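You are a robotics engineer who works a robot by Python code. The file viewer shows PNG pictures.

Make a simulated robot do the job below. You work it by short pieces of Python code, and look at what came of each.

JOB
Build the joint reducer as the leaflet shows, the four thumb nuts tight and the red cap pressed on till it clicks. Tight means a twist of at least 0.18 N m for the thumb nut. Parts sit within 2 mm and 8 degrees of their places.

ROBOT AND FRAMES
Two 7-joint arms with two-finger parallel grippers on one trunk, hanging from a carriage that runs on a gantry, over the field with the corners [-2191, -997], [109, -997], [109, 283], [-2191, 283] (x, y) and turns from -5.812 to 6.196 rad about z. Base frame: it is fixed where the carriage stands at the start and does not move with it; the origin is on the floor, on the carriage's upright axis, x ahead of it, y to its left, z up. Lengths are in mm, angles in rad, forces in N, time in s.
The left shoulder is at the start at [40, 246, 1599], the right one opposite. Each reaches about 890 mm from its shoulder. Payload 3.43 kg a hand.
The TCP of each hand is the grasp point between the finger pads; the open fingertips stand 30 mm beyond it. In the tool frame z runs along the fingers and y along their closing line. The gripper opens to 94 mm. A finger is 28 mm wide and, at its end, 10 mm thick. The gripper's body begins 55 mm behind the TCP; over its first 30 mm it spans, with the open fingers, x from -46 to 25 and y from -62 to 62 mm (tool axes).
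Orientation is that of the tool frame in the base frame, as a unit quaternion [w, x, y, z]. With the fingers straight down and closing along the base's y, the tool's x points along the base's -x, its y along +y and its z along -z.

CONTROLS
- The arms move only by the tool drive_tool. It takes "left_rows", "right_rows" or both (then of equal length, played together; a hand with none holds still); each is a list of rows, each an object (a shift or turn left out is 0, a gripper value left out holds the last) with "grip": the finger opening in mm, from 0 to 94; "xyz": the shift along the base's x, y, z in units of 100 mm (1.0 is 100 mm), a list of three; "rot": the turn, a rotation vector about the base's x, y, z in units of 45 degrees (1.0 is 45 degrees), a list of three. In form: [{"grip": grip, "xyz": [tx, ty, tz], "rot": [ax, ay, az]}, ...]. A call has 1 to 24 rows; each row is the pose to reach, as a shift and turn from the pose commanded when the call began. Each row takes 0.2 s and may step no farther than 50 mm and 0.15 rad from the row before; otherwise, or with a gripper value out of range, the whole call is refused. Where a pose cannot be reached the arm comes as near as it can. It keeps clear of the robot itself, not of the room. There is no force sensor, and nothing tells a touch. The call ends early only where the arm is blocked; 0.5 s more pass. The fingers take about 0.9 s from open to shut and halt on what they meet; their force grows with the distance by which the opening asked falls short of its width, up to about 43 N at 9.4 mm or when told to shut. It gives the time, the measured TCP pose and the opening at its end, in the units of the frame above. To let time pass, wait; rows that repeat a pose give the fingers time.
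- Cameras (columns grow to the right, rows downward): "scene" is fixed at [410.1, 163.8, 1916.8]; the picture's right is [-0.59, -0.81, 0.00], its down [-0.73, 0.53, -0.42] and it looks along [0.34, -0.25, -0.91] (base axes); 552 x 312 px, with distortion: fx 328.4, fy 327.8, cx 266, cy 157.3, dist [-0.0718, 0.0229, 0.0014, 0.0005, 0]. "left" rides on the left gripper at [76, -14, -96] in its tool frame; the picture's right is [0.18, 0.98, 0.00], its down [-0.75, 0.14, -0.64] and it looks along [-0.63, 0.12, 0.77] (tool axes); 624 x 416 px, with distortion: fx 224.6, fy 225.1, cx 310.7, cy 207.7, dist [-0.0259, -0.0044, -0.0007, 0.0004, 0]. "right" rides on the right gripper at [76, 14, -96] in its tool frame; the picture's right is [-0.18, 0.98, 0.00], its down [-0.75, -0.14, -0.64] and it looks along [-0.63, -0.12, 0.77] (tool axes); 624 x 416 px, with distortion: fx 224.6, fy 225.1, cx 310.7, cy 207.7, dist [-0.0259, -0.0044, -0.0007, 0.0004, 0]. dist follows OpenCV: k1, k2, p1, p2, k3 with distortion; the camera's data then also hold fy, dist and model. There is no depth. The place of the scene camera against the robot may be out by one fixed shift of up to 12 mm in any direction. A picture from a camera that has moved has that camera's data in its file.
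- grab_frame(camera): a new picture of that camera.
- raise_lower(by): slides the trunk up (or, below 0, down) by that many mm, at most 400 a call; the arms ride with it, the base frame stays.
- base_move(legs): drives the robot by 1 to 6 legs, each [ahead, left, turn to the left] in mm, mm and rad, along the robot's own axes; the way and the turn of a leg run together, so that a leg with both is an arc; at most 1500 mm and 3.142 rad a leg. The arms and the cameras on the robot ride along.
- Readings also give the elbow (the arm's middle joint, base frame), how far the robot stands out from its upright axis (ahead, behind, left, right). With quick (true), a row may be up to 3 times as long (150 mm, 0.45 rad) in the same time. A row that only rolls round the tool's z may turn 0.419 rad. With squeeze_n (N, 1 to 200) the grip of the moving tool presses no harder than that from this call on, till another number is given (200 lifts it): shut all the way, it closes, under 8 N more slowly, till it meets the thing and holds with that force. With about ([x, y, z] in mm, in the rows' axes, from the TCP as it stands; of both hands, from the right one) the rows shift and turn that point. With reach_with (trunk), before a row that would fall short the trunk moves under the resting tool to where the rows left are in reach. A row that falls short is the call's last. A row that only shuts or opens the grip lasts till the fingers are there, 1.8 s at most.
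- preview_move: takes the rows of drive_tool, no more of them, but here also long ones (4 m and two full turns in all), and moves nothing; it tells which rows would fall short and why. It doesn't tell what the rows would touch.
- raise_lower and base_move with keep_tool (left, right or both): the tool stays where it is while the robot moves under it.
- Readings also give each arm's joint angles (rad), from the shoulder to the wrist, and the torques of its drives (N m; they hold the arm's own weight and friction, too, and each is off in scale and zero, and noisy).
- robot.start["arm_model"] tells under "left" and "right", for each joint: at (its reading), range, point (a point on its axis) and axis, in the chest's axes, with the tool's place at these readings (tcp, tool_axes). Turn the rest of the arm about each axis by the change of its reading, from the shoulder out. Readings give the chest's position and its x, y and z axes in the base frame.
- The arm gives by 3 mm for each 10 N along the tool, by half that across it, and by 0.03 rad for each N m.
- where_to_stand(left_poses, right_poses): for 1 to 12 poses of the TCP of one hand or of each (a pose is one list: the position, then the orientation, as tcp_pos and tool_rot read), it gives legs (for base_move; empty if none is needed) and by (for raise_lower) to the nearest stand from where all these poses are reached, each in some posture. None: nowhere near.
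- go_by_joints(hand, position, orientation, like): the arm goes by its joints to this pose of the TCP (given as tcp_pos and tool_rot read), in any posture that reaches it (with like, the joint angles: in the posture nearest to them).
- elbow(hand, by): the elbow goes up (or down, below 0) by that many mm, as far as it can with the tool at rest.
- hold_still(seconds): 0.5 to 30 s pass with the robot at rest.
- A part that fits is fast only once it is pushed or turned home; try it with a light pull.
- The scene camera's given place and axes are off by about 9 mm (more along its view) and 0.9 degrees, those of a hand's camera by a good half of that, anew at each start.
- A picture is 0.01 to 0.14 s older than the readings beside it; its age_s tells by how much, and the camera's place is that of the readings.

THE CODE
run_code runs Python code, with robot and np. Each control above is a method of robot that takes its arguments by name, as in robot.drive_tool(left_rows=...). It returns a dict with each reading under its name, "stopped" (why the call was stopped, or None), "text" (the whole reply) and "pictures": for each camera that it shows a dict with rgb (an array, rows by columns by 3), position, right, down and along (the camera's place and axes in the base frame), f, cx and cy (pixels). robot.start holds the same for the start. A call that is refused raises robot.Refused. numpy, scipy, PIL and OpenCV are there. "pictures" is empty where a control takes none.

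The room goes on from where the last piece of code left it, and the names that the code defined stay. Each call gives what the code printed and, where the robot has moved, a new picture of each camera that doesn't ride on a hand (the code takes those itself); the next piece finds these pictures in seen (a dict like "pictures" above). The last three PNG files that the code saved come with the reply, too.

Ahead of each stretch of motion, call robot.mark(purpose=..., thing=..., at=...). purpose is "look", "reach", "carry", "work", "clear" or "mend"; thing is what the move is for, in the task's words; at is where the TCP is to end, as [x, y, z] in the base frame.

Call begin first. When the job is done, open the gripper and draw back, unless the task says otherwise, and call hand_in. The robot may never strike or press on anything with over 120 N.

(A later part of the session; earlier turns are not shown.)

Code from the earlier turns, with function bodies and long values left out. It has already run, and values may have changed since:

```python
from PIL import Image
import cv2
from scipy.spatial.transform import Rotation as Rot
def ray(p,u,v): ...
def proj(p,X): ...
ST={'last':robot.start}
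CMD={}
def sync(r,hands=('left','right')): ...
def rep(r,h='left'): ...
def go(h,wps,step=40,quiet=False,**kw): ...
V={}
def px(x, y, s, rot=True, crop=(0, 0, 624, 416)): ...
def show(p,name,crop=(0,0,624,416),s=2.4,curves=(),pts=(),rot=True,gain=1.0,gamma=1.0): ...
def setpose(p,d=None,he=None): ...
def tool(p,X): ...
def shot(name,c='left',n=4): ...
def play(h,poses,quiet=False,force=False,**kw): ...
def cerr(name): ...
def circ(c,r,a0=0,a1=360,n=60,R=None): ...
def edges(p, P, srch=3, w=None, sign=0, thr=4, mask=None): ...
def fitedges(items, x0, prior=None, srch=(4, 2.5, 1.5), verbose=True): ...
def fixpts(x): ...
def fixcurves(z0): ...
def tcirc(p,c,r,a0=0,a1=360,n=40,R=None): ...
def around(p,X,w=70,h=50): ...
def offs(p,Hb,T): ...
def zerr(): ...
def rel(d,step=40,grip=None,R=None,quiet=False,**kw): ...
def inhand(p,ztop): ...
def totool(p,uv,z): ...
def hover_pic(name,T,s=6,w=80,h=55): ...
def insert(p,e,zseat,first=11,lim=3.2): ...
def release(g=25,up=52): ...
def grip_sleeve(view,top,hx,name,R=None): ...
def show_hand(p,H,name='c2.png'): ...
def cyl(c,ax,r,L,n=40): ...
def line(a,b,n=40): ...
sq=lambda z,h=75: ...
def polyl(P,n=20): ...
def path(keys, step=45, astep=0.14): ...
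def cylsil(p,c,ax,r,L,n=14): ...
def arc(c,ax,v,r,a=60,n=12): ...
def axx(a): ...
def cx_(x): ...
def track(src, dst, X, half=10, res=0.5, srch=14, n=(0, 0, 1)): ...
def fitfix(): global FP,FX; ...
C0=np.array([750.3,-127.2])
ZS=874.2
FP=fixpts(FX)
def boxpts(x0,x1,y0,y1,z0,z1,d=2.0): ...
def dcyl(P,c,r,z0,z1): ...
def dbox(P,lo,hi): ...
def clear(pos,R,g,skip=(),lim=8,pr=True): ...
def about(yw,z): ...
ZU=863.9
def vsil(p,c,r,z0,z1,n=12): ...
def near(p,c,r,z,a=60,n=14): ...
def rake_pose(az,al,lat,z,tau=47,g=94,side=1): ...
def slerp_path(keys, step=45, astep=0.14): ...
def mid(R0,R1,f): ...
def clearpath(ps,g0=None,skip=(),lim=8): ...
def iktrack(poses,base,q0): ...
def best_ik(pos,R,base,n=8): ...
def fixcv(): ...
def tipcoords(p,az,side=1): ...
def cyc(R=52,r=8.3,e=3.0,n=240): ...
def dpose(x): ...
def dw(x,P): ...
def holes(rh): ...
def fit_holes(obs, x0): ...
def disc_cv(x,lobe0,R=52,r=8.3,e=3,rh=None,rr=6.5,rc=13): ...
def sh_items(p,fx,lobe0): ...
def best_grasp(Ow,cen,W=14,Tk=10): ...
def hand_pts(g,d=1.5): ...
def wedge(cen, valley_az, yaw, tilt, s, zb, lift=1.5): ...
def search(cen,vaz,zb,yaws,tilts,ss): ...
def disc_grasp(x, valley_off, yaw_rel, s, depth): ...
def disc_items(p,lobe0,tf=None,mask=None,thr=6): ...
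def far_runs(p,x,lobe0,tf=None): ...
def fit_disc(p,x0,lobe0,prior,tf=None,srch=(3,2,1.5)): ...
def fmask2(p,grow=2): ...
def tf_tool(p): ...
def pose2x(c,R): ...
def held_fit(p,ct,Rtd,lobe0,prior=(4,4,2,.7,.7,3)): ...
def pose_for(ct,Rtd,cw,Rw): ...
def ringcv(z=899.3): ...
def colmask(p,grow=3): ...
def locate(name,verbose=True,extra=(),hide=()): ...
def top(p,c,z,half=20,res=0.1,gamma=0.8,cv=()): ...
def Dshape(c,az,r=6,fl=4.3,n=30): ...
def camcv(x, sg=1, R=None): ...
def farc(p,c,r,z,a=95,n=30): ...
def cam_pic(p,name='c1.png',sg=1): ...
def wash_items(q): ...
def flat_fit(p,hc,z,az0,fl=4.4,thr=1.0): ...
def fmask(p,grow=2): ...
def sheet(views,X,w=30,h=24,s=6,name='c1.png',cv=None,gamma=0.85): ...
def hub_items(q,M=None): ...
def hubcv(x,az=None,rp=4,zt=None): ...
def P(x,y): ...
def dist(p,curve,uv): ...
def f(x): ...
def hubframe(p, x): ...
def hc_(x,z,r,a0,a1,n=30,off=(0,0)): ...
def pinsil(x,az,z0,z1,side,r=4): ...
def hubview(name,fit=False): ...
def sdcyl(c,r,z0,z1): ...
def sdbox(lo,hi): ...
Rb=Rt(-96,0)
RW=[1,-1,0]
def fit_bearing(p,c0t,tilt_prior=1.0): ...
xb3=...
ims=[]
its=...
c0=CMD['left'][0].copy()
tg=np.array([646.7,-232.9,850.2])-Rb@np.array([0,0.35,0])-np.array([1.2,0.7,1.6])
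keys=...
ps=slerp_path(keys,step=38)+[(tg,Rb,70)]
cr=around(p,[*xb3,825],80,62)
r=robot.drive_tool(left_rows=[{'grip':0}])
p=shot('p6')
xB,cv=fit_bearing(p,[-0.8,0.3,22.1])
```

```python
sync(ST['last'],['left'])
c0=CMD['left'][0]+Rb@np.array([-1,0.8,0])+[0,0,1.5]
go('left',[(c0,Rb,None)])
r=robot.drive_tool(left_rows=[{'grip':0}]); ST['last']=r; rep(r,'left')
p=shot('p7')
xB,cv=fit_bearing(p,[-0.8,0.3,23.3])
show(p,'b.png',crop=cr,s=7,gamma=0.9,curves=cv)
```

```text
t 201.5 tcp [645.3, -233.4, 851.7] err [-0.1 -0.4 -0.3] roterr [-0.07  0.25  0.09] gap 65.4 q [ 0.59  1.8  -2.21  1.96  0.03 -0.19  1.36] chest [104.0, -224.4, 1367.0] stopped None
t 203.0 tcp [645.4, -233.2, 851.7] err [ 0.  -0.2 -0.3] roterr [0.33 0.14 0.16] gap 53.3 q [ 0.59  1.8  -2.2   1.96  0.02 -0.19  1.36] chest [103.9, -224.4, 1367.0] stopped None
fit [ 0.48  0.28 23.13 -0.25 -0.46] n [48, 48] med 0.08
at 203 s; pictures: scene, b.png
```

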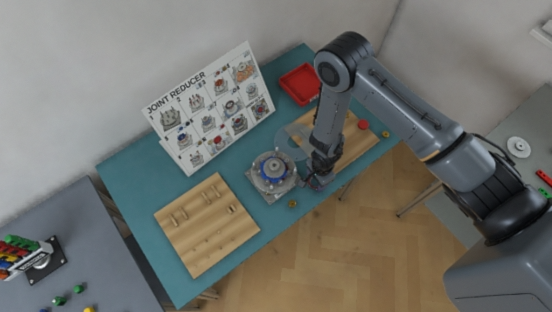

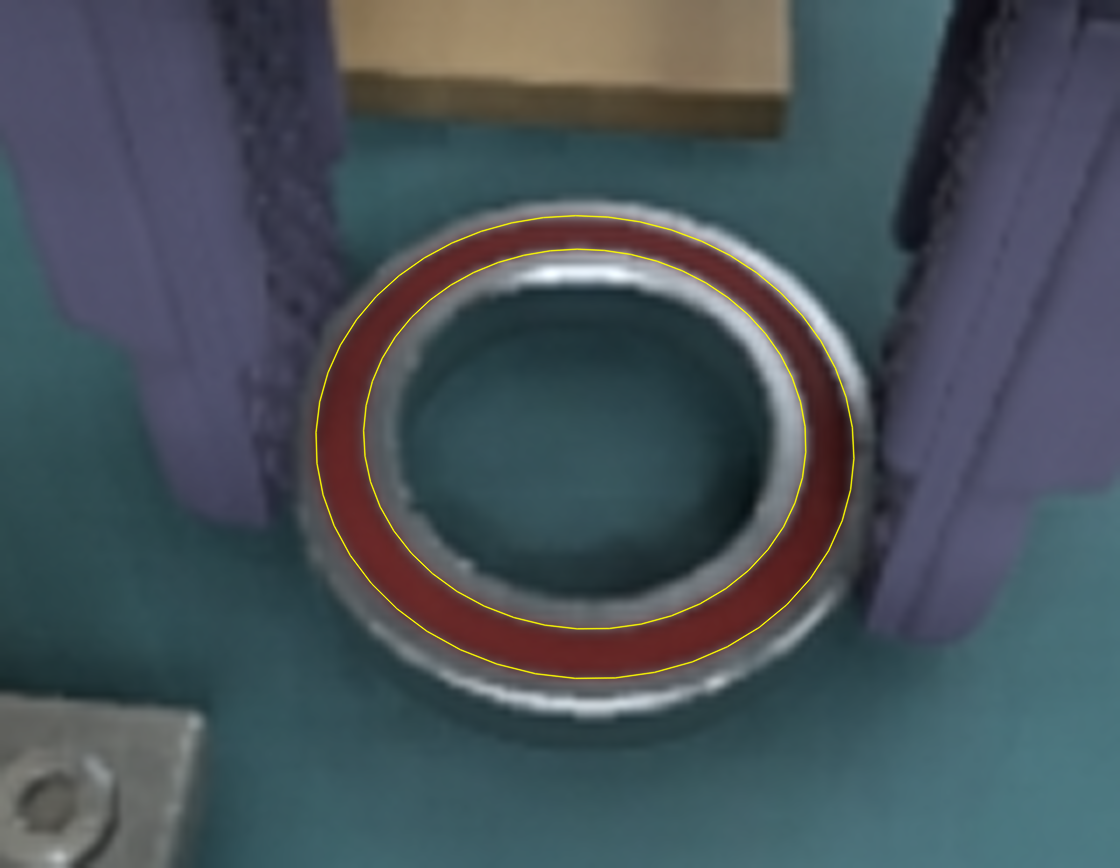

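```python
c0=CMD['left'][0].copy()
ctB=xB[:3].copy()
hov=np.array([*C0,943.0])-Rb@ctB-np.array([-0.5,3.0,-1.0])
keys=[(c0+[0,0,12],Rb,None),(c0+[0,0,60],Rb,None),(np.array([660,-222,962.]),Rb,None),(np.array([705,-172,985.]),Rb,None),(hov+[-5,-5,12],Rb,None),(hov,Rb,None)]
ps=[keys[0]]+slerp_path(keys,step=38)
robot.mark(purpose='carry',thing='bearing',at=[float(hov[0]),float(hov[1]),938.0])
play('left',ps)
def bview(name):
    global xB
    p=shot(name); hc=tool(p,ctB); locate(name,hide=[circ(hc,31),circ(hc-[0,0,10],31)])
    xB,cv=fit_bearing(p,ctB)
    c=tool(p,xB[:3]); print('bearing',np.round(c,2))
    cr=around(p,c-[0,0,10],70,72)
    show(p,'b.png',crop=cr,s=7,gamma=0.9,curves=cv+[(circ([*C0,928.7],17.3),(0,255,255)),(circ([*C0,928.7],6.8),(0,255,255)),(circ([*C0,905],36),(0,255,255))])
    show(p,'a.png',crop=cr,s=7,gamma=0.9)
    return c
bview('p8')
```

```text
t 205.1 tcp [751.1, -129.2, 967.7] err [0.6 1.4 0.6] roterr [0.33 0.14 0.16] gap 53.3 q [ 0.58  2.17 -2.26  1.83  0.01  0.24  1.13] chest [103.9, -224.4, 1367.0] stopped None
locate p8 [ 0.42  0.08 -0.91] n [106, 0] med 0.08 true tcp [ 751.13 -128.22  966.67] cmd err [ 0.66  2.42 -0.47]
fit [ 0.5   0.26 23.12 -0.14 -0.47] n [48, 48] med 0.06
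bearing [ 751.39 -127.65  943.55]
at 205 s; pictures: scene, b.png, a.png
```

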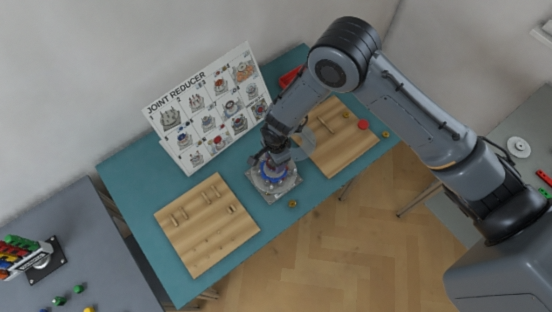

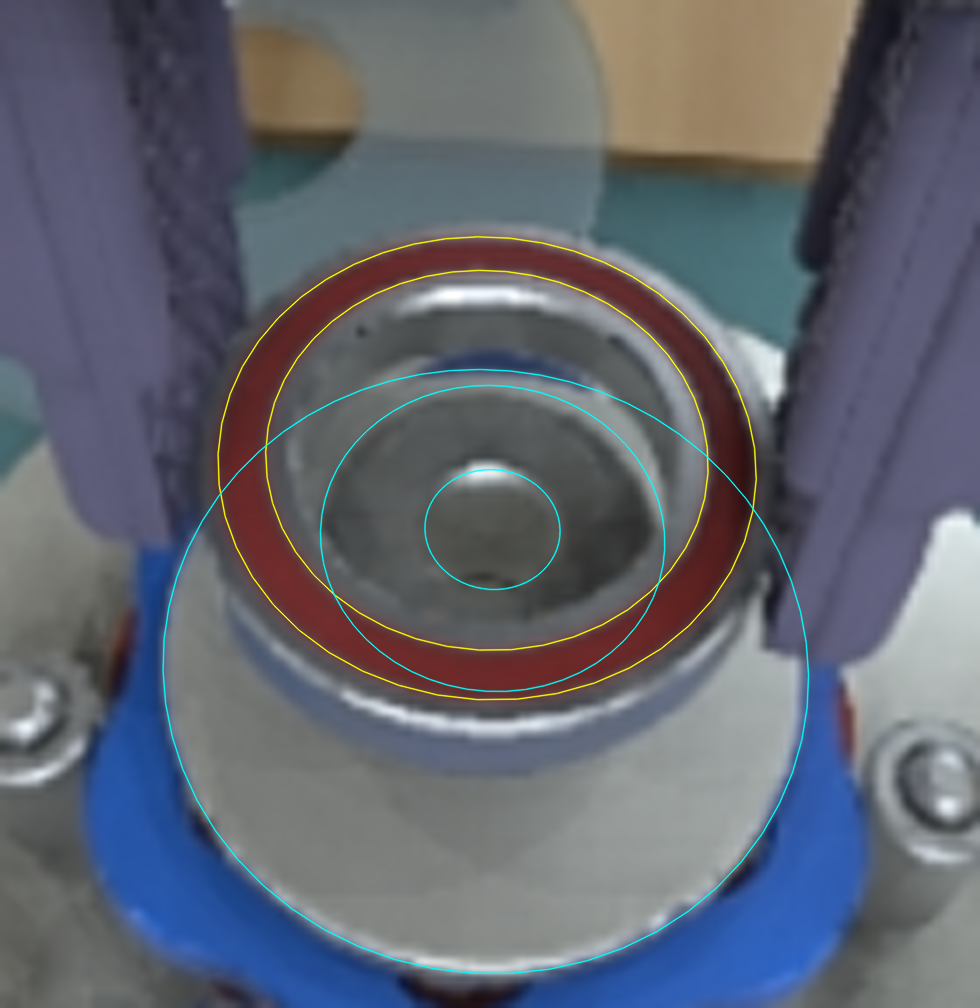

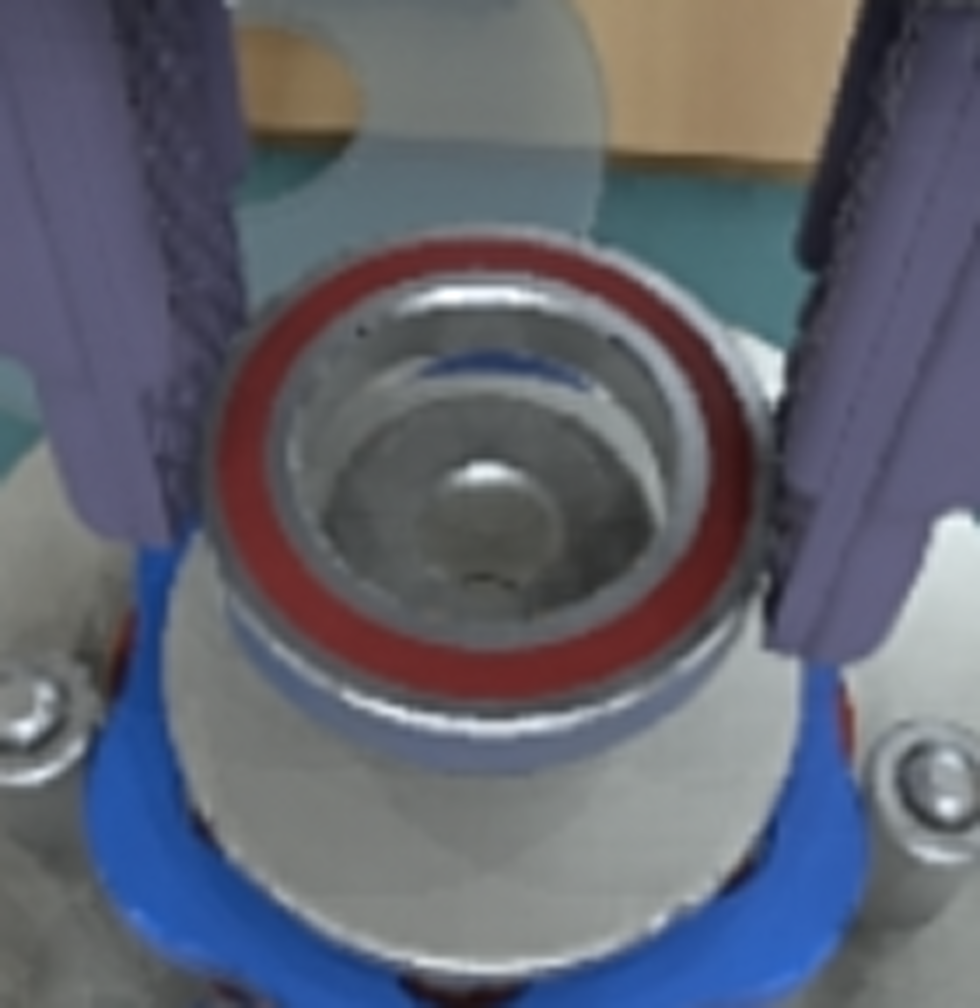

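```python
its=[]
for nm in ('p4','p8','o12'):
    p=V[nm]; M=fmask(p,1)
    its+=[(p,lambda x,p=p:near(p,x,x[3],x[2],100,40),dict(thr=10,mask=M,w=[1,1,0],sign=-1))]
xh2=fitedges(its,[*C0,904.5,36],prior=[3,3,1,1],srch=(2,1.5))
p=V['p8']
xh3=fitedges([(p,lambda x:farc(p,x,x[2],928.2,70),dict(thr=6,w=[1,1,1],sign=1))],[*C0,17.3],prior=[3,.5,1],srch=(2,1.5))
```

```text
fit [ 750.7  -126.81  904.47   35.74] n [40, 38, 40] med 0.12
fit [ 750.81 -126.95   16.86] n [30] med 0.09
at 205 s; pictures: none, as the robot has not moved
```

```python
c0=CMD['left'][0].copy()
go('left',[(c0+[-0.65,0.3,-3.5],None,None,4),(c0+[-0.65,0.3,-10],None,None,3.5)])
print(zerr())
bview('p9')
```

```text
t 206.0 tcp [749.2, -128.9, 956.5] err [-0.6  1.4 -0.6] roterr [0.33 0.14 0.16] gap 53.3 q [ 0.6   2.15 -2.28  1.82  0.02  0.22  1.14] chest [104.0, -224.3, 1366.9] stopped None
-0.6346630074858695
locate p9 [ 0.4  -0.51 -0.6 ] n [111, 0] med 0.14 true tcp [ 749.62 -129.05  956.13] cmd err [-0.21  1.29 -1.01]
fit [ 0.49  0.27 23.16 -0.09 -0.3 ] n [48, 48] med 0.06
bearing [ 749.9  -128.47  932.97]
at 206 s; pictures: scene, b.png, a.png
```

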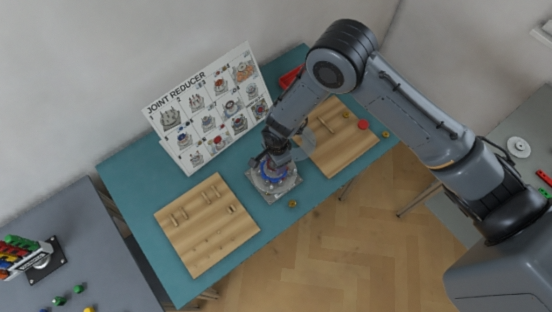

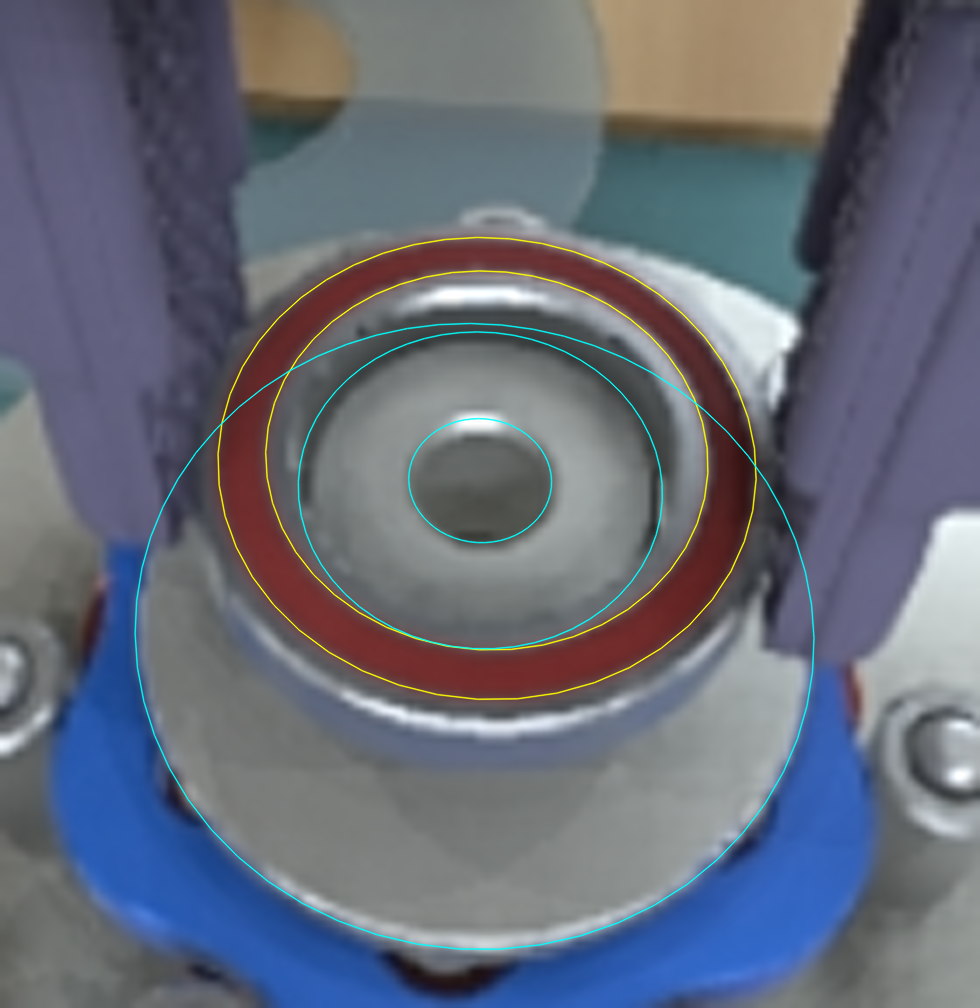

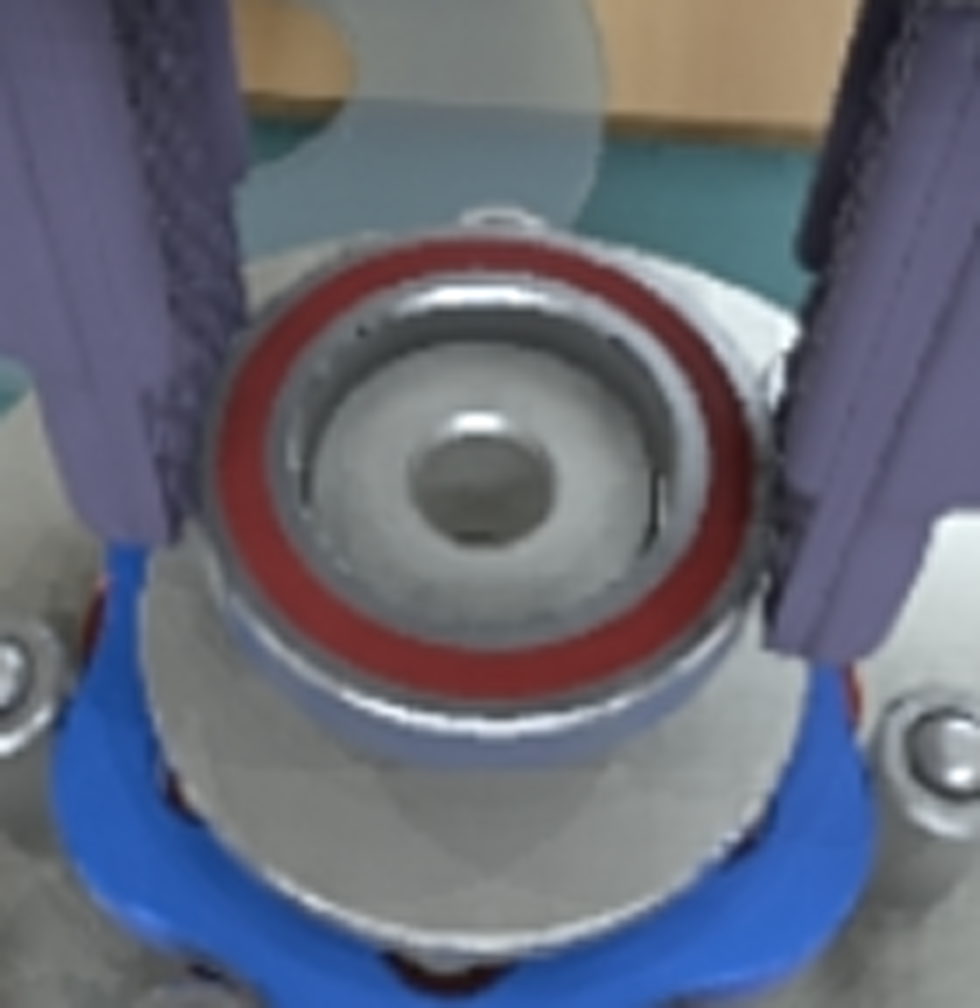

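```python
robot.mark(purpose='work',thing='bearing',at=[750.0,-128.5,937.0])
rel([0.3,0.3,-15],step=5)
print(zerr())
if zerr()<2.5:
    rel([0,0,-8],step=4); print(zerr())
bview('p10')
```

```text
t 207.5 tcp [748.8, -128.0, 943.1] err [-1.3  2.   1. ] roterr [0.33 0.14 0.16] gap 53.3 q [ 0.64  2.11 -2.33  1.79  0.04  0.2   1.15] chest [103.9, -224.5, 1366.9] stopped None
0.9653369925141533
t 208.2 tcp [747.7, -127.6, 936.1] err [-2.4  2.4  2. ] roterr [0.18 0.32 0.16] gap 53.3 q [ 0.65  2.1  -2.34  1.78  0.05  0.2   1.15] chest [104.3, -224.5, 1367.2] stopped None
1.9653369925141533
locate p10 [ 1.24 -0.21 -0.14] n [124, 0] med 0.15 true tcp [ 749.65 -127.48  936.69] cmd err [-0.47  2.56  2.56]
fit [ 0.63  0.28 22.99 -0.23  0.08] n [34, 32] med 0.07
bearing [ 749.88 -126.8   913.7 ]
at 208 s; pictures: scene, b.png, a.png
```

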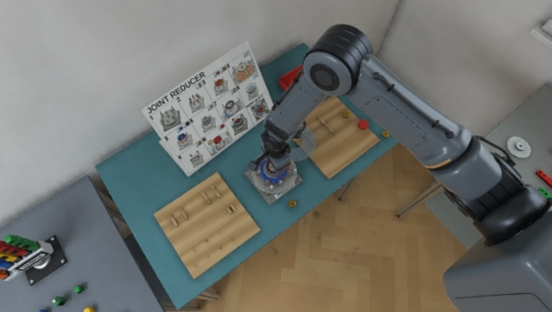

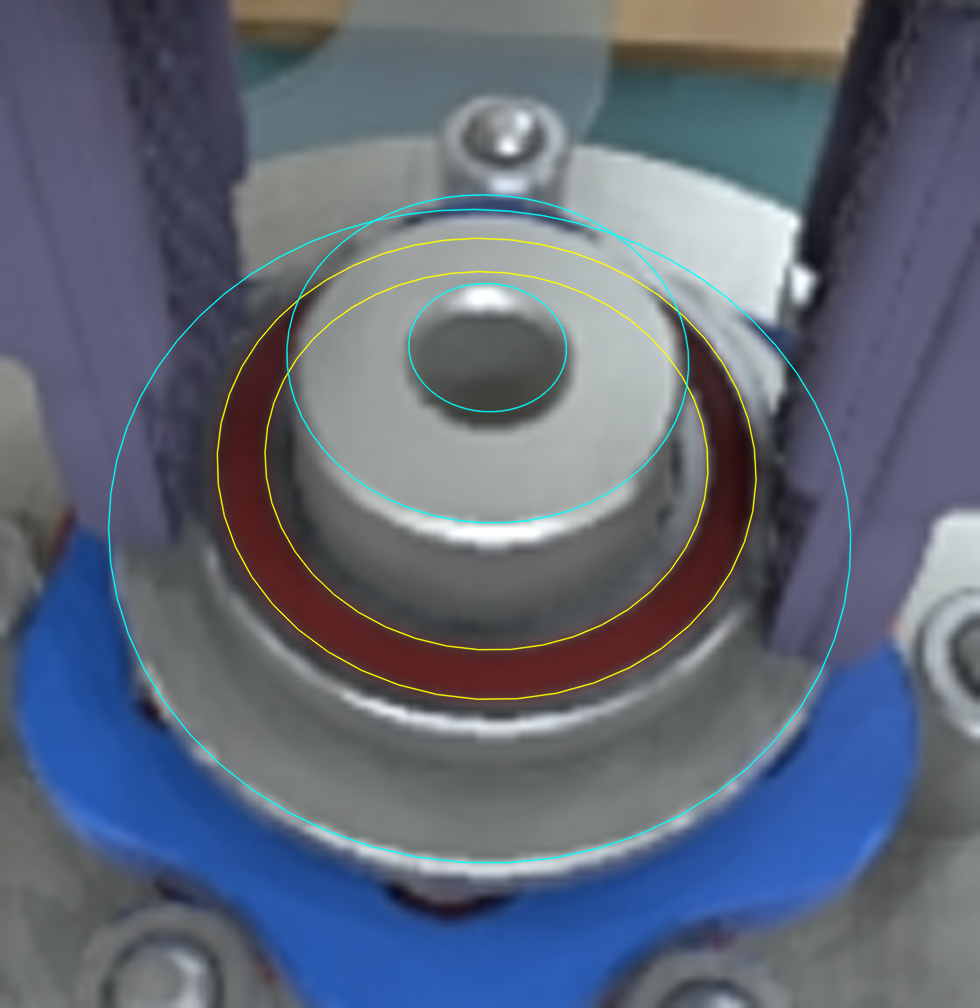

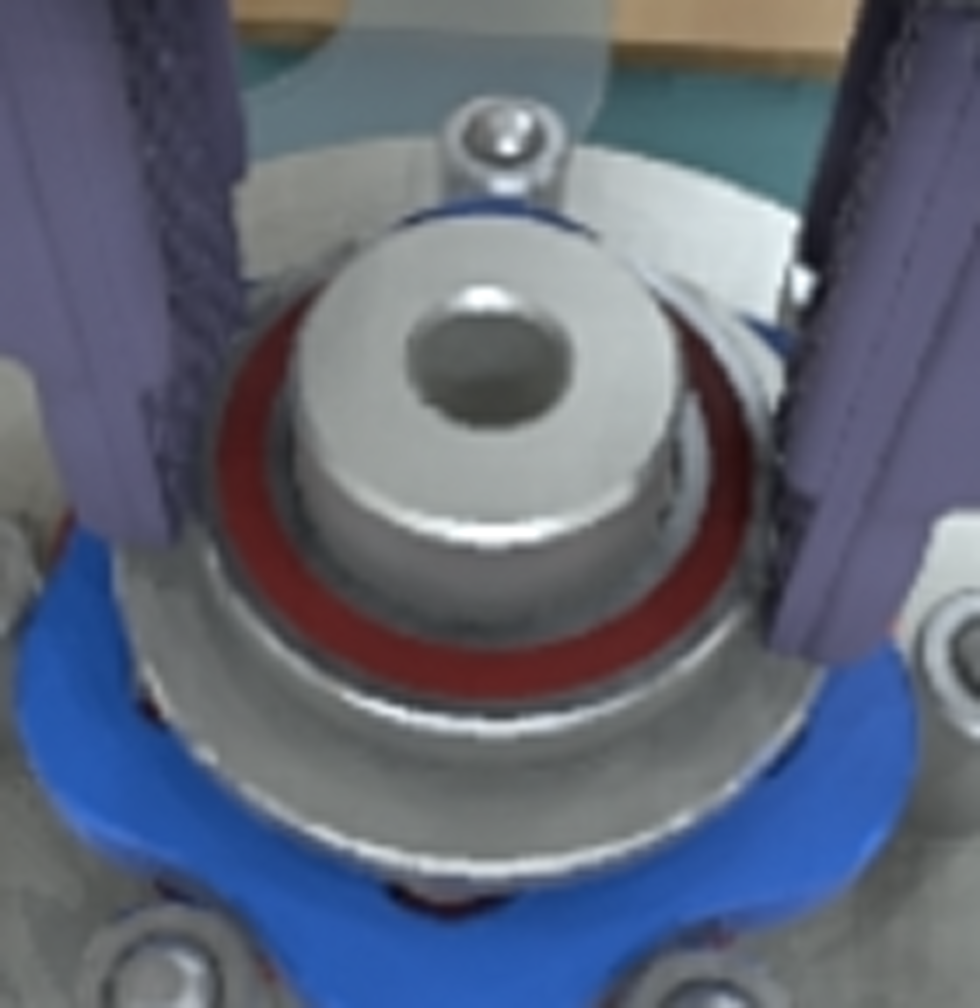

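```python
rel([0.5,-0.8,-5],step=3); print(zerr())
bview('p11')
```

```text
t 208.7 tcp [747.8, -127.6, 935.9] err [-2.8  3.2  6.8] roterr [0.34 0.31 0.32] gap 53.3 q [ 0.65  2.09 -2.34  1.78  0.04  0.2   1.16] chest [104.6, -224.4, 1367.3] stopped None
6.765336992514108
locate p11 [ 0.91 -0.23 -0.8 ] n [126, 0] med 0.13 true tcp [ 749.6  -127.48  936.58] cmd err [-1.02  3.36  7.44]
fit [ 0.6   0.23 22.75 -0.28 -0.18] n [32, 32] med 0.07
bearing [ 749.75 -126.79  913.83]
at 209 s; pictures: scene, b.png, a.png
```

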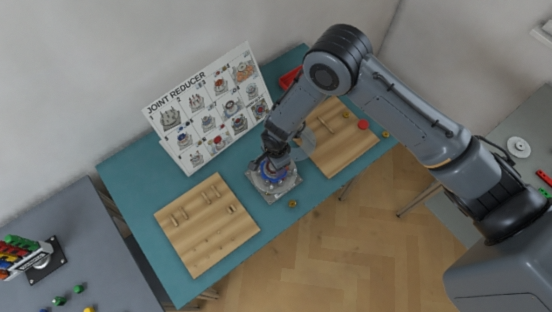

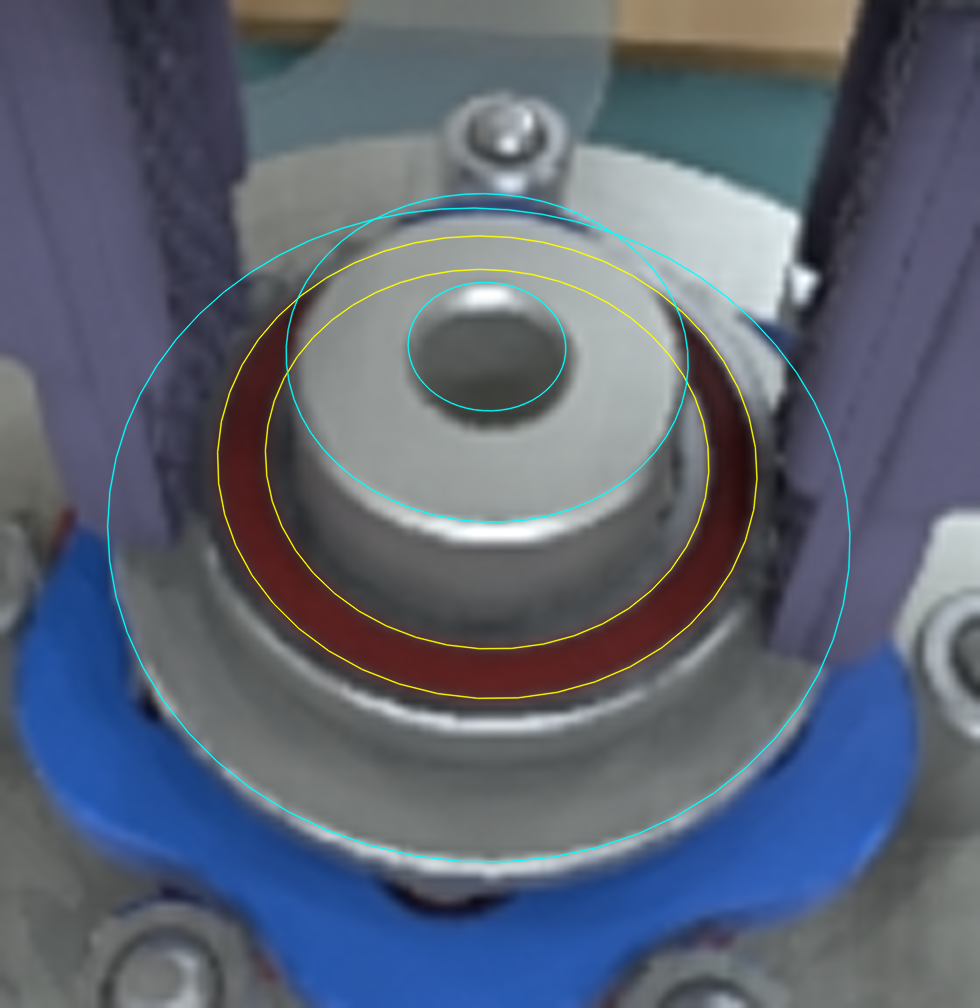

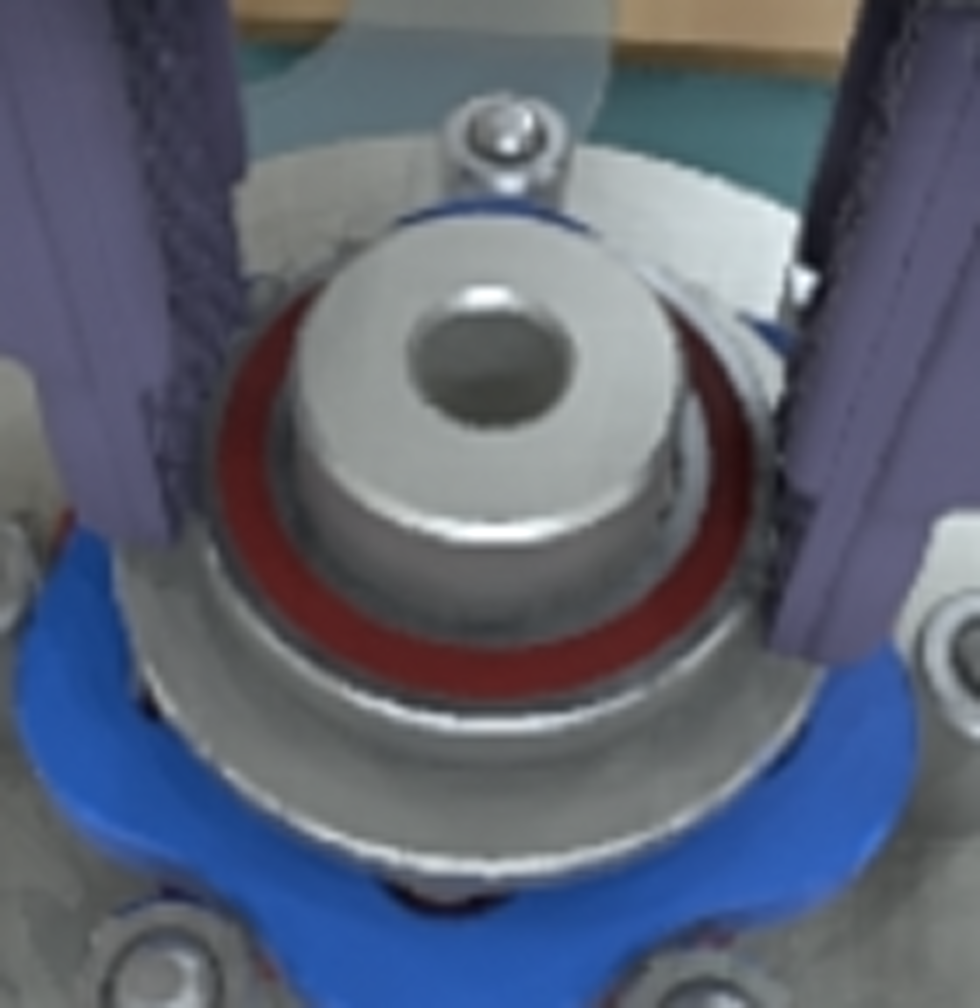

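```python
print([ (k,np.round(V[k]['position'])) for k in V if V[k].get('cam')=='left' and np.linalg.norm(V[k]['position'][:2]-[813,-277])<260][:80])
def stretch(p,crop,s,lo=None,hi=None,curves=(),name='a.png',gam=1.0):
    q=dict(p); a=np.asarray(p['rgb'],np.float32); sub=a[crop[1]:crop[3],crop[0]:crop[2]]
    lo=np.percentile(sub,2,axis=(0,1)) if lo is None else np.array(lo); hi=np.percentile(sub,98,axis=(0,1)) if hi is None else np.array(hi)
    q['rgb']=np.clip((a-lo)/(hi-lo),0,1)*255
    return show(q,name,crop=crop,s=s,curves=curves,gamma=gam)
stretch(V['p1'],(380,140,590,285),6,name='a.png')
stretch(V['p3'],(390,170,620,310),5.5,name='b.png')
```

```text
[('a1', array([ 777., -107., 1074.])), ('a2', array([ 886., -133., 1057.])), ('a3', array([ 847., -122.,  982.])), ('a4', array([ 833., -178., 1002.])), ('a5', array([ 694., -124., 1065.])), ('b0', array([ 698.,  -68., 1070.])), ('b3', array([ 793.,  -31., 1051.])), ('b4', array([ 792.,  -36., 1046.])), ('b5', array([ 793.,  -34., 1017.])), ('d2', array([ 746.,  -91., 1050.])), ('d3', array([ 743.,  -91., 1021.])), ('e2', array([ 740.,  -80., 1045.])), ('e3', array([ 741.,  -81., 1019.])), ('f2', array([ 692.,  -63., 1051.])), ('f3', array([ 691.,  -65., 1020.])), ('h0', array([864., -25., 990.])), ('h1', array([839., -36., 969.])), ('i2', array([ 741.,  -44., 1003.])), ('i3', array([741., -43., 970.])), ('j3', array([ 700.,  -45., 1045.])), ('j4', array([ 701.,  -52., 1039.])), ('j5', array([ 699.,  -51., 1034.])), ('j6', array([ 704.,  -58., 1036.])), ('j7', array([ 704.,  -58., 1077.])), ('k2', array([ 739.,  -49., 1042.])), ('k3', array([ 740.,  -55., 1042.])), ('k4', array([ 740.,  -54., 1037.])), ('k5', array([ 740.,  -54., 1017.])), ('k6', array([ 742.,  -56., 1025.])), ('l2', array([ 700.,  -61., 1039.])),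 ('l3', array([ 703.,  -65., 1032.])), ('l4', array([ 703.,  -65., 1017.])), ('l5', array([ 703.,  -63., 1065.])), ('m2', array([ 736.,  -47., 1043.])), ('m3', array([ 742.,  -42., 1041.])), ('m4', array([ 742.,  -43., 1031.])), ('m5', array([ 741.,  -43., 1024.])), ('m6', array([ 741.,  -42., 1070.])), ('n3', array([ 742.,  -61., 1045.])), ('n4', array([ 742.,  -60., 1039.])), ('n5', array([ 741.,  -58., 1033.])), ('n6', array([ 741.,  -60., 1054.])), ('o0', array([ 753., -377., 1100.])), ('o1', array([ 843., -490., 1034.])), ('o2', array([ 773., -468.,  978.])), ('o3', array([ 773., -468.,  978.])), ('o4', array([ 779., -479.,  951.])), ('o5', array([ 779., -480.,  950.])), ('p1', array([ 649., -153.,  985.])), ('p2', array([ 645., -150.,  953.])), ('p3', array([ 645., -152.,  953.])), ('p4', array([ 747.,  -42., 1068.])), ('p5', array([ 642., -152.,  953.])), ('p6', array([ 644., -150.,  952.])), ('p7', array([ 644., -152.,  954.])), ('p8', array([ 750.,  -48., 1069.])), ('p9', array([ 749.,  -49., 1058.])), ('p10', array([ 749.,  -47., 1039.])), ('p11', array([ 749.,  -47., 1039.]))]
at 209 s; pictures: a.png, b.png
```

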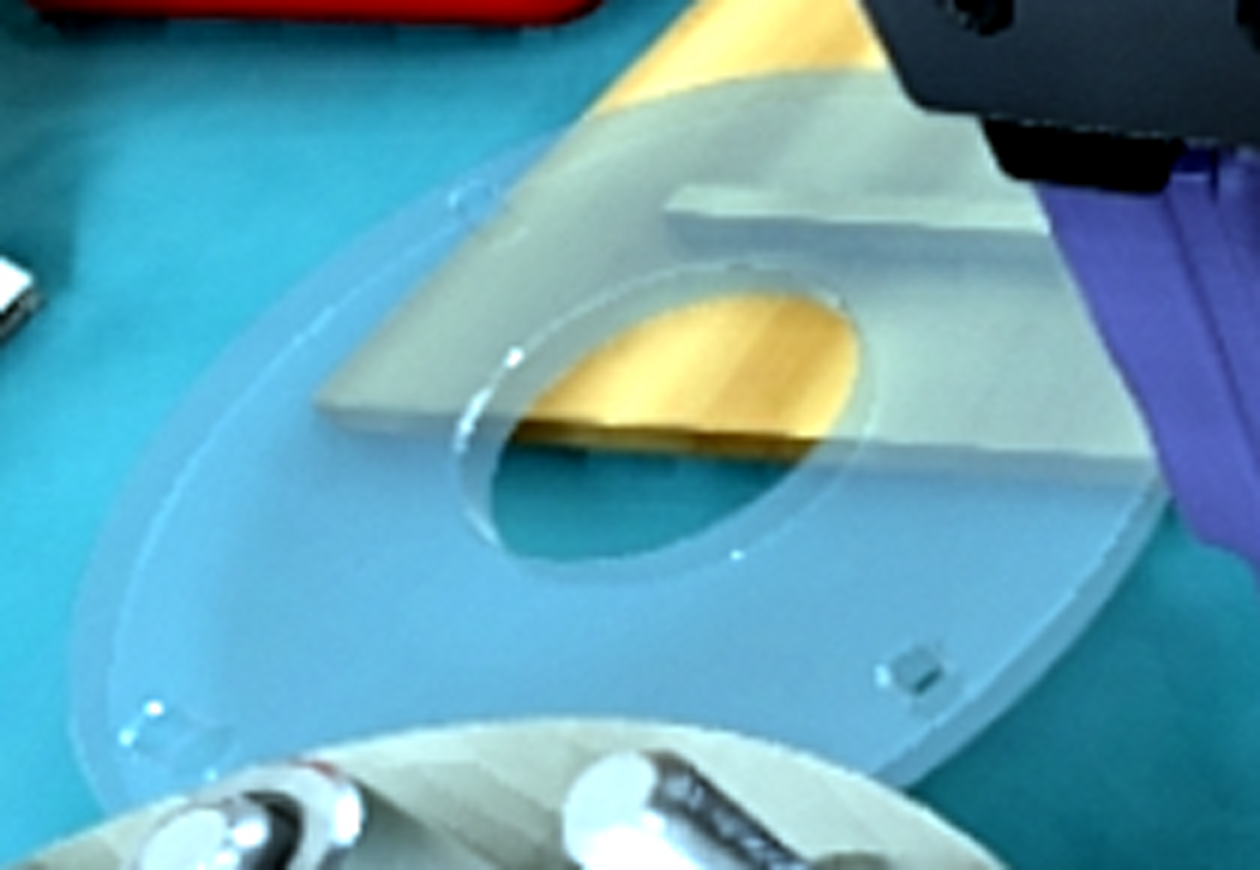

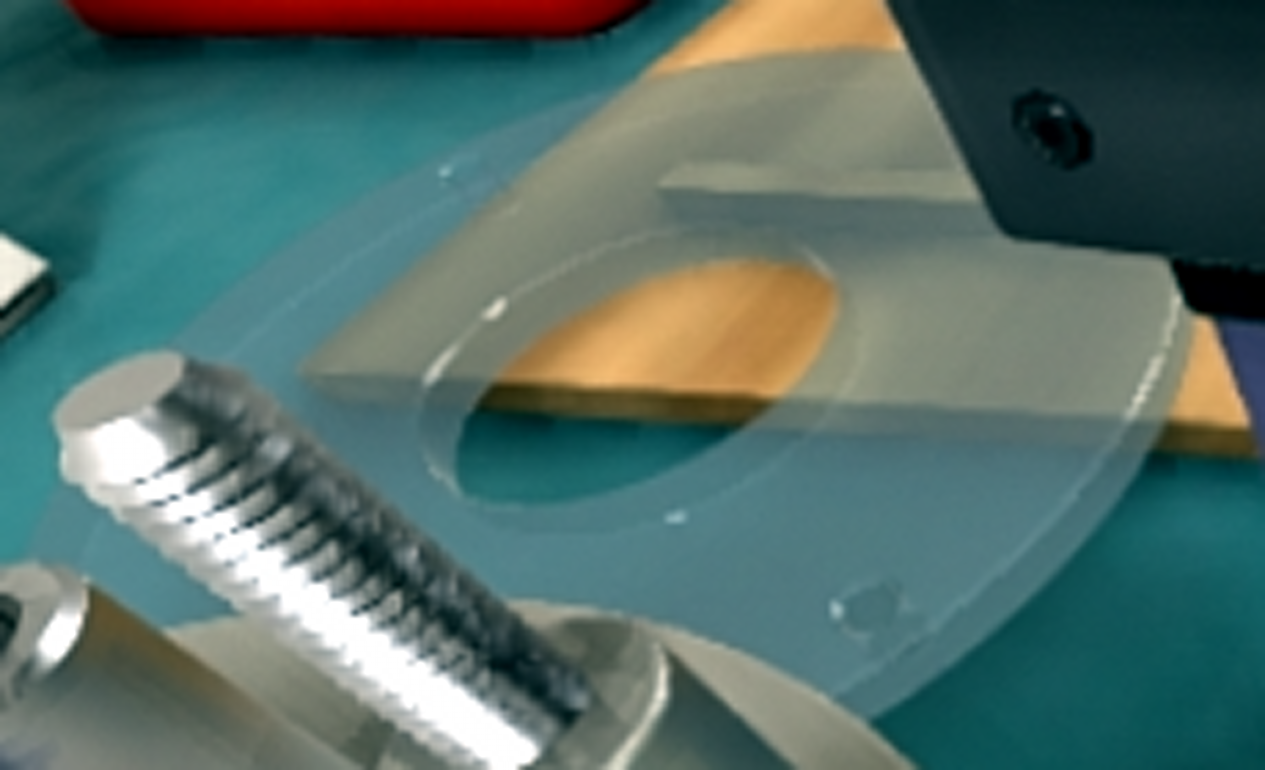

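```python
for nm,f in (('a3','a.png'),('a4','b.png'),('a2','c1.png')):
    p=V[nm]; setpose(p); cr=around(p,[813,-277,835],135,110); print(nm,cr)
    cr=(max(cr[0],0),max(cr[1],0),min(cr[2],624),min(cr[3],416))
    stretch(p,cr,4.5,name=f)
```

```text
a3 (0, 0, 270, 220)
a4 (0, 0, 270, 220)
a2 (0, 0, 270, 220)
at 209 s; pictures: a.png, b.png, c1.png
```

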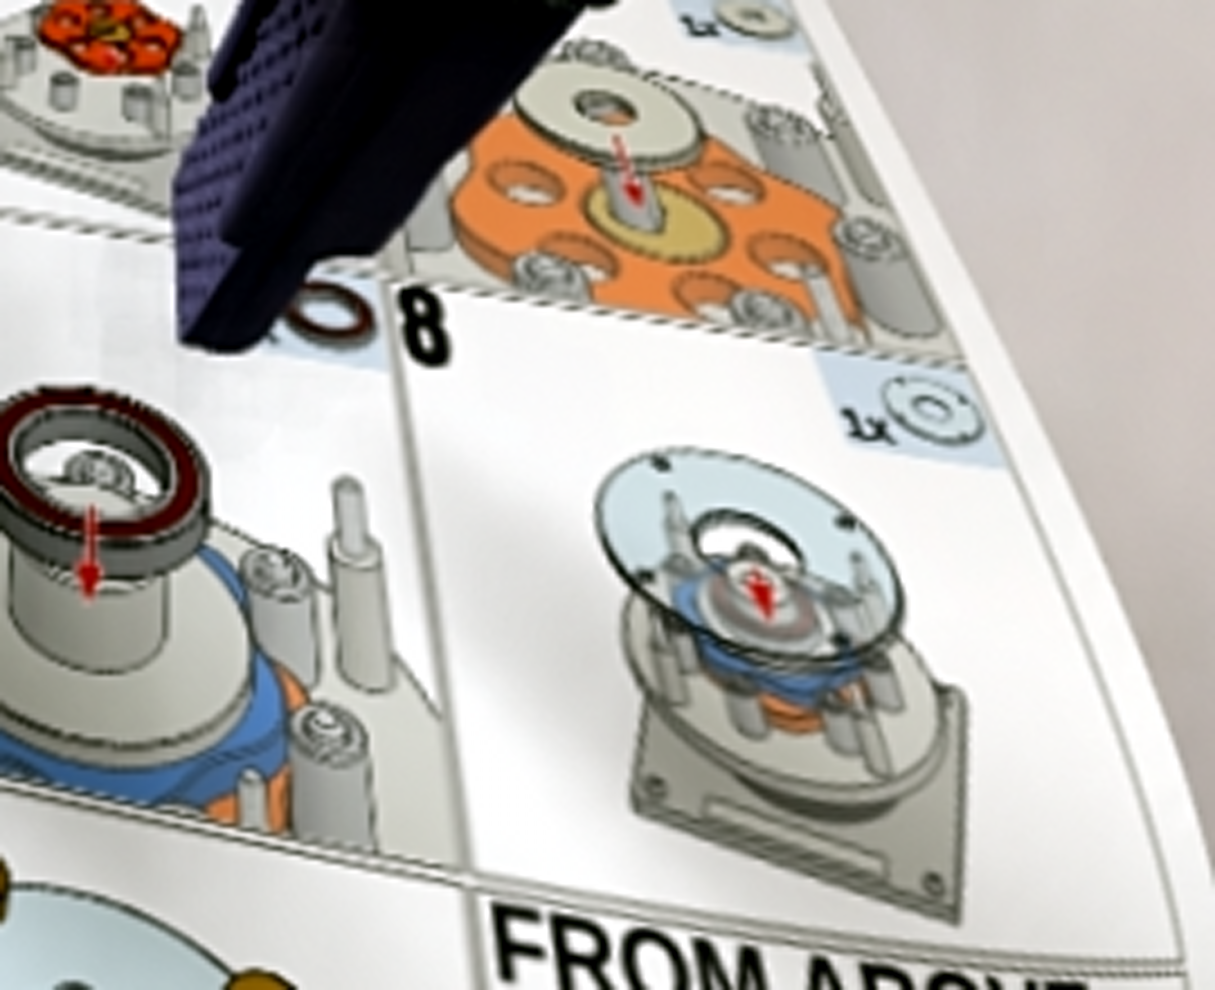

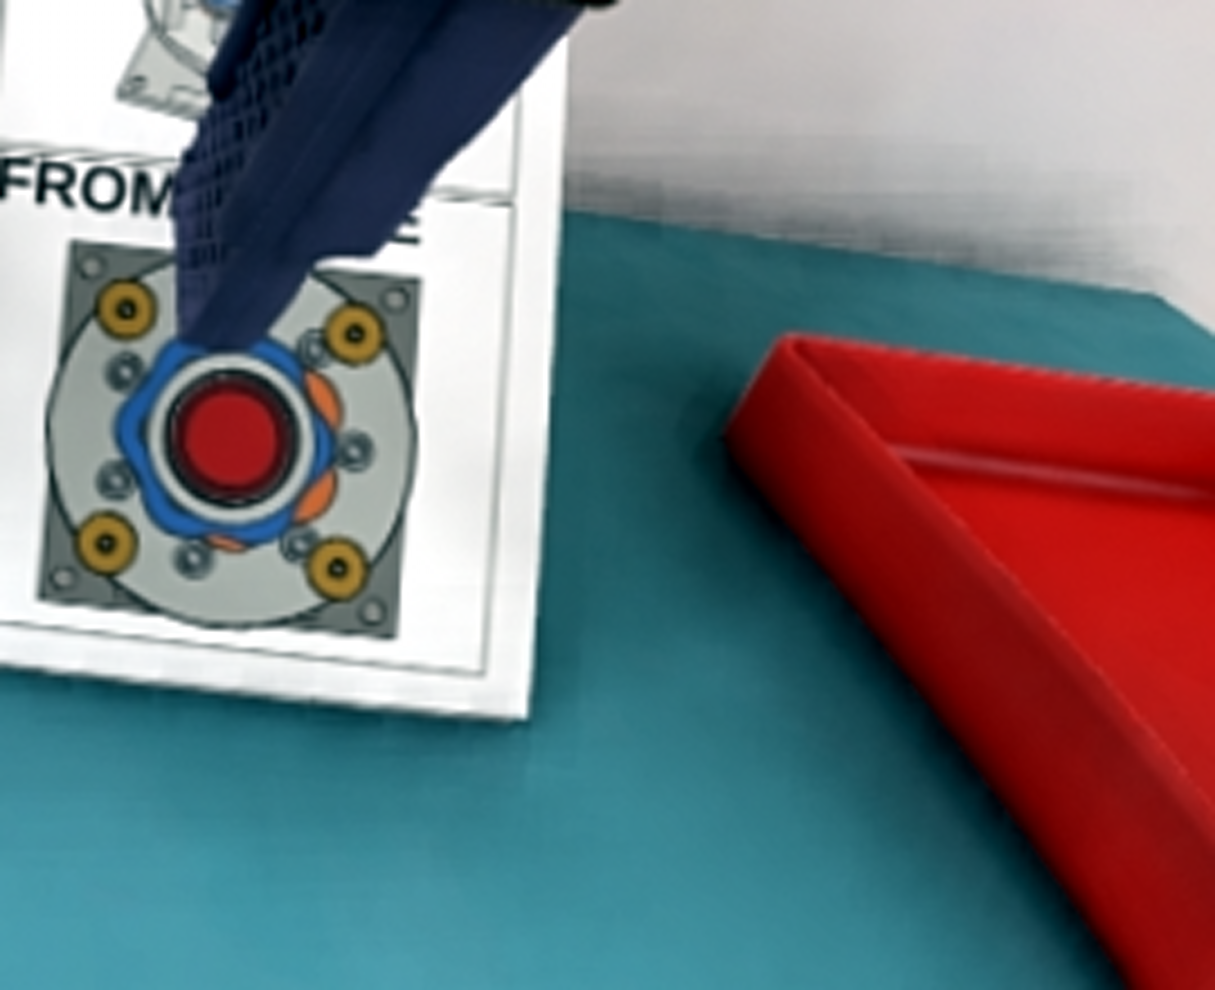

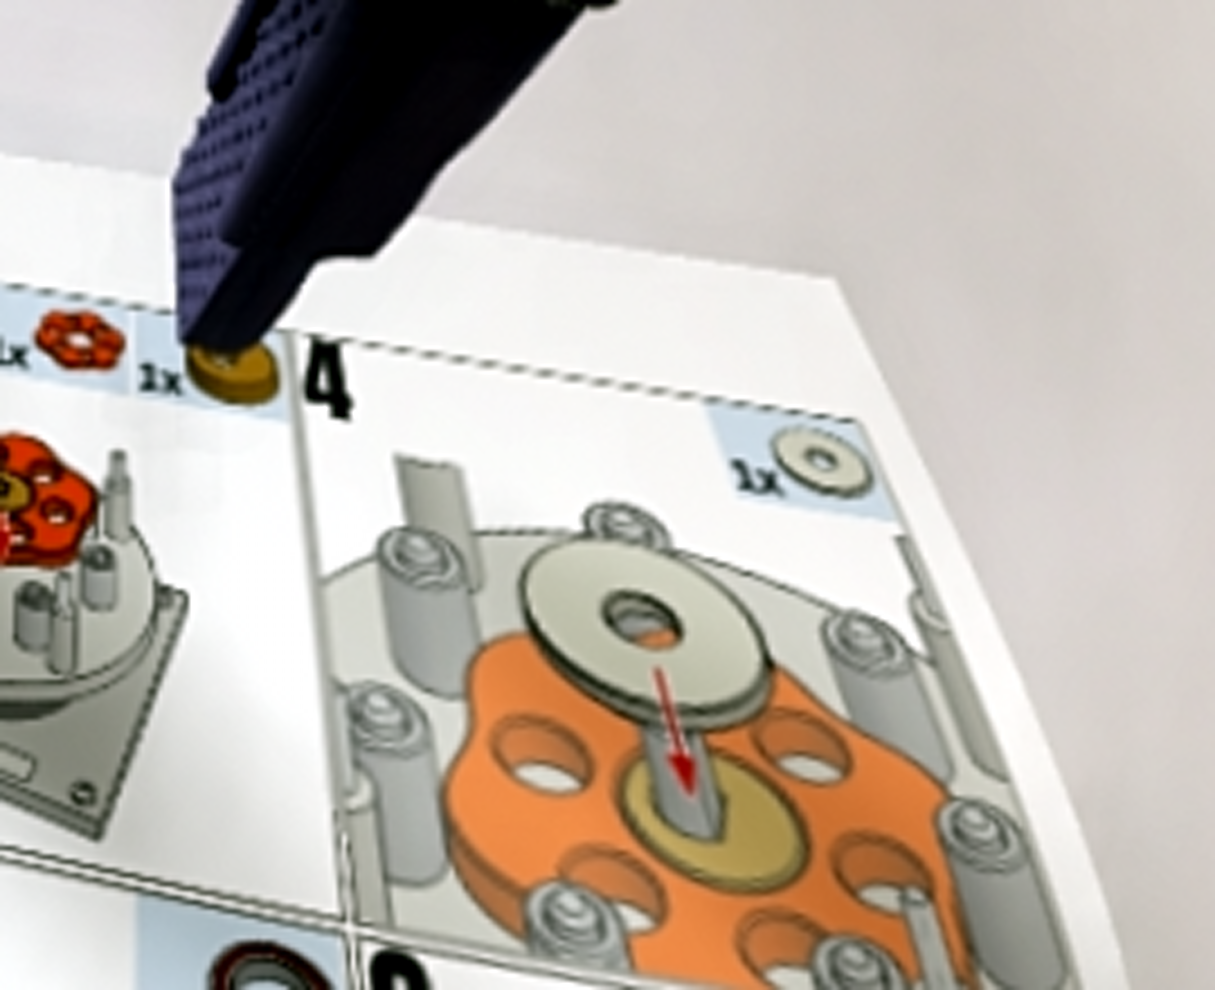

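```python
def cov_frame(x): return np.array(x[:3]),Rot.from_rotvec(np.radians([x[3],x[4],0])).as_matrix()
def cov_arc(x,r,dz,a0,a1,n=40):
    c,R=cov_frame(x); a=np.radians(np.linspace(a0,a1,n)); return c+np.c_[r*np.cos(a),r*np.sin(a),np.full(n,dz)]@R.T
def fixmask(p):
    M=fmask(p,2)
    P=np.vstack([circ([*C0,ZS],80),circ([*C0,ZU],80),circ([*C0,930],22),circ([*C0,903],60)])
    for P_ in [P]+[np.vstack([circ([*FP['s%d'%i][:2],928],5),circ([*FP['s%d'%i][:2],874],8),circ([*FP['s%d'%i][:2],908],8)]) for i in range(4)]:
        cam=(P_-p['position'])@p['along']; P_=P_[cam>15]
        q=proj(p,P_); q=q[(np.abs(q-[312,208])<[420,330]).all(1)]
        if len(q)>3: cv2.fillConvexPoly(M,cv2.convexHull(np.round(q).astype(np.int32)),0)
    return M
def cov_items(p,M,x0):
    d=p['position']-np.array(x0[:3]); az=np.degrees(np.arctan2(d[1],d[0])); kw=lambda s:dict(thr=2.5,w=[0,0,1],sign=s,mask=M)
    return [(p,lambda x:cov_arc(x,x[5],-.3,az+180-95,az+180+95,60),kw(-1)),(p,lambda x:cov_arc(x,x[5],-x[7]+.3,az-65,az+65,40),kw(-1)),
            (p,lambda x:cov_arc(x,x[6],-x[7]+.3,az+180-65,az+180+65,24),kw(1)),(p,lambda x:cov_arc(x,x[6],-.3,az-65,az+65,24),kw(1))]
x0=[813,-277,836,-8,0,78,28,6]
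vs=['p1','p3','p5','o12','p4','o6','p8']
its=[]
for nm in vs: its+=cov_items(V[nm],fixmask(V[nm]),x0)
xc=fitedges(its,x0,prior=[10,10,5,5,5,2,2,2],srch=(6,4,2.5,1.5))
def covcv(x,az=None):
    cv=[cov_arc(x,x[5],0,0,360,90),cov_arc(x,x[6],0,0,360),(cov_arc(x,x[5],-x[7],0,360,90),(0,255,255)),(cov_arc(x,x[6],-x[7],0,360),(0,255,255))]
    if az is not None:
        c,R=cov_frame(x); cv+=[(c+(69.15*axx(az+90*i)+circ([0,0,0],3.5,n=16))@R.T,(255,0,0)) for i in range(4)]
    return cv
c,R=cov_frame(xc)
def onplane(p,uv,c,n):
    o,d=ray(p,*uv); return o+d*((c-o)@n)/(d@n)
for a in [(912,668),(160,735),(470,200)]:
    X=R.T@(onplane(V['p1'],px(*a,6,True,(380,140,590,285)),c,R[:,2])-c); print(np.hypot(*X[:2]),np.degrees(np.arctan2(X[1],X[0])))
stretch(V['p1'],(380,140,590,285),6,name='a.png',curves=covcv(xc))
stretch(V['o12'],(270,130,420,240),7,name='b.png',curves=covcv(xc))
```

```text
fit [ 8.0969e+02 -2.7199e+02  8.4010e+02 -3.1700e+00  4.1000e-01  7.8120e+01
  2.8180e+01  7.8800e+00] n [13, 11, 23, 17, 13, 16, 23, 20, 16, 12, 24, 21, 20, 7, 7, 2, 11, 9, 5, 5, 16, 4, 0, 1, 5, 13, 10, 12] med 0.42
69.02316401234768 145.02527090497048
69.50990623924598 56.1190513903028
71.46712038286059 -33.98164346753252
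at 209 s; pictures: a.png, b.png
```

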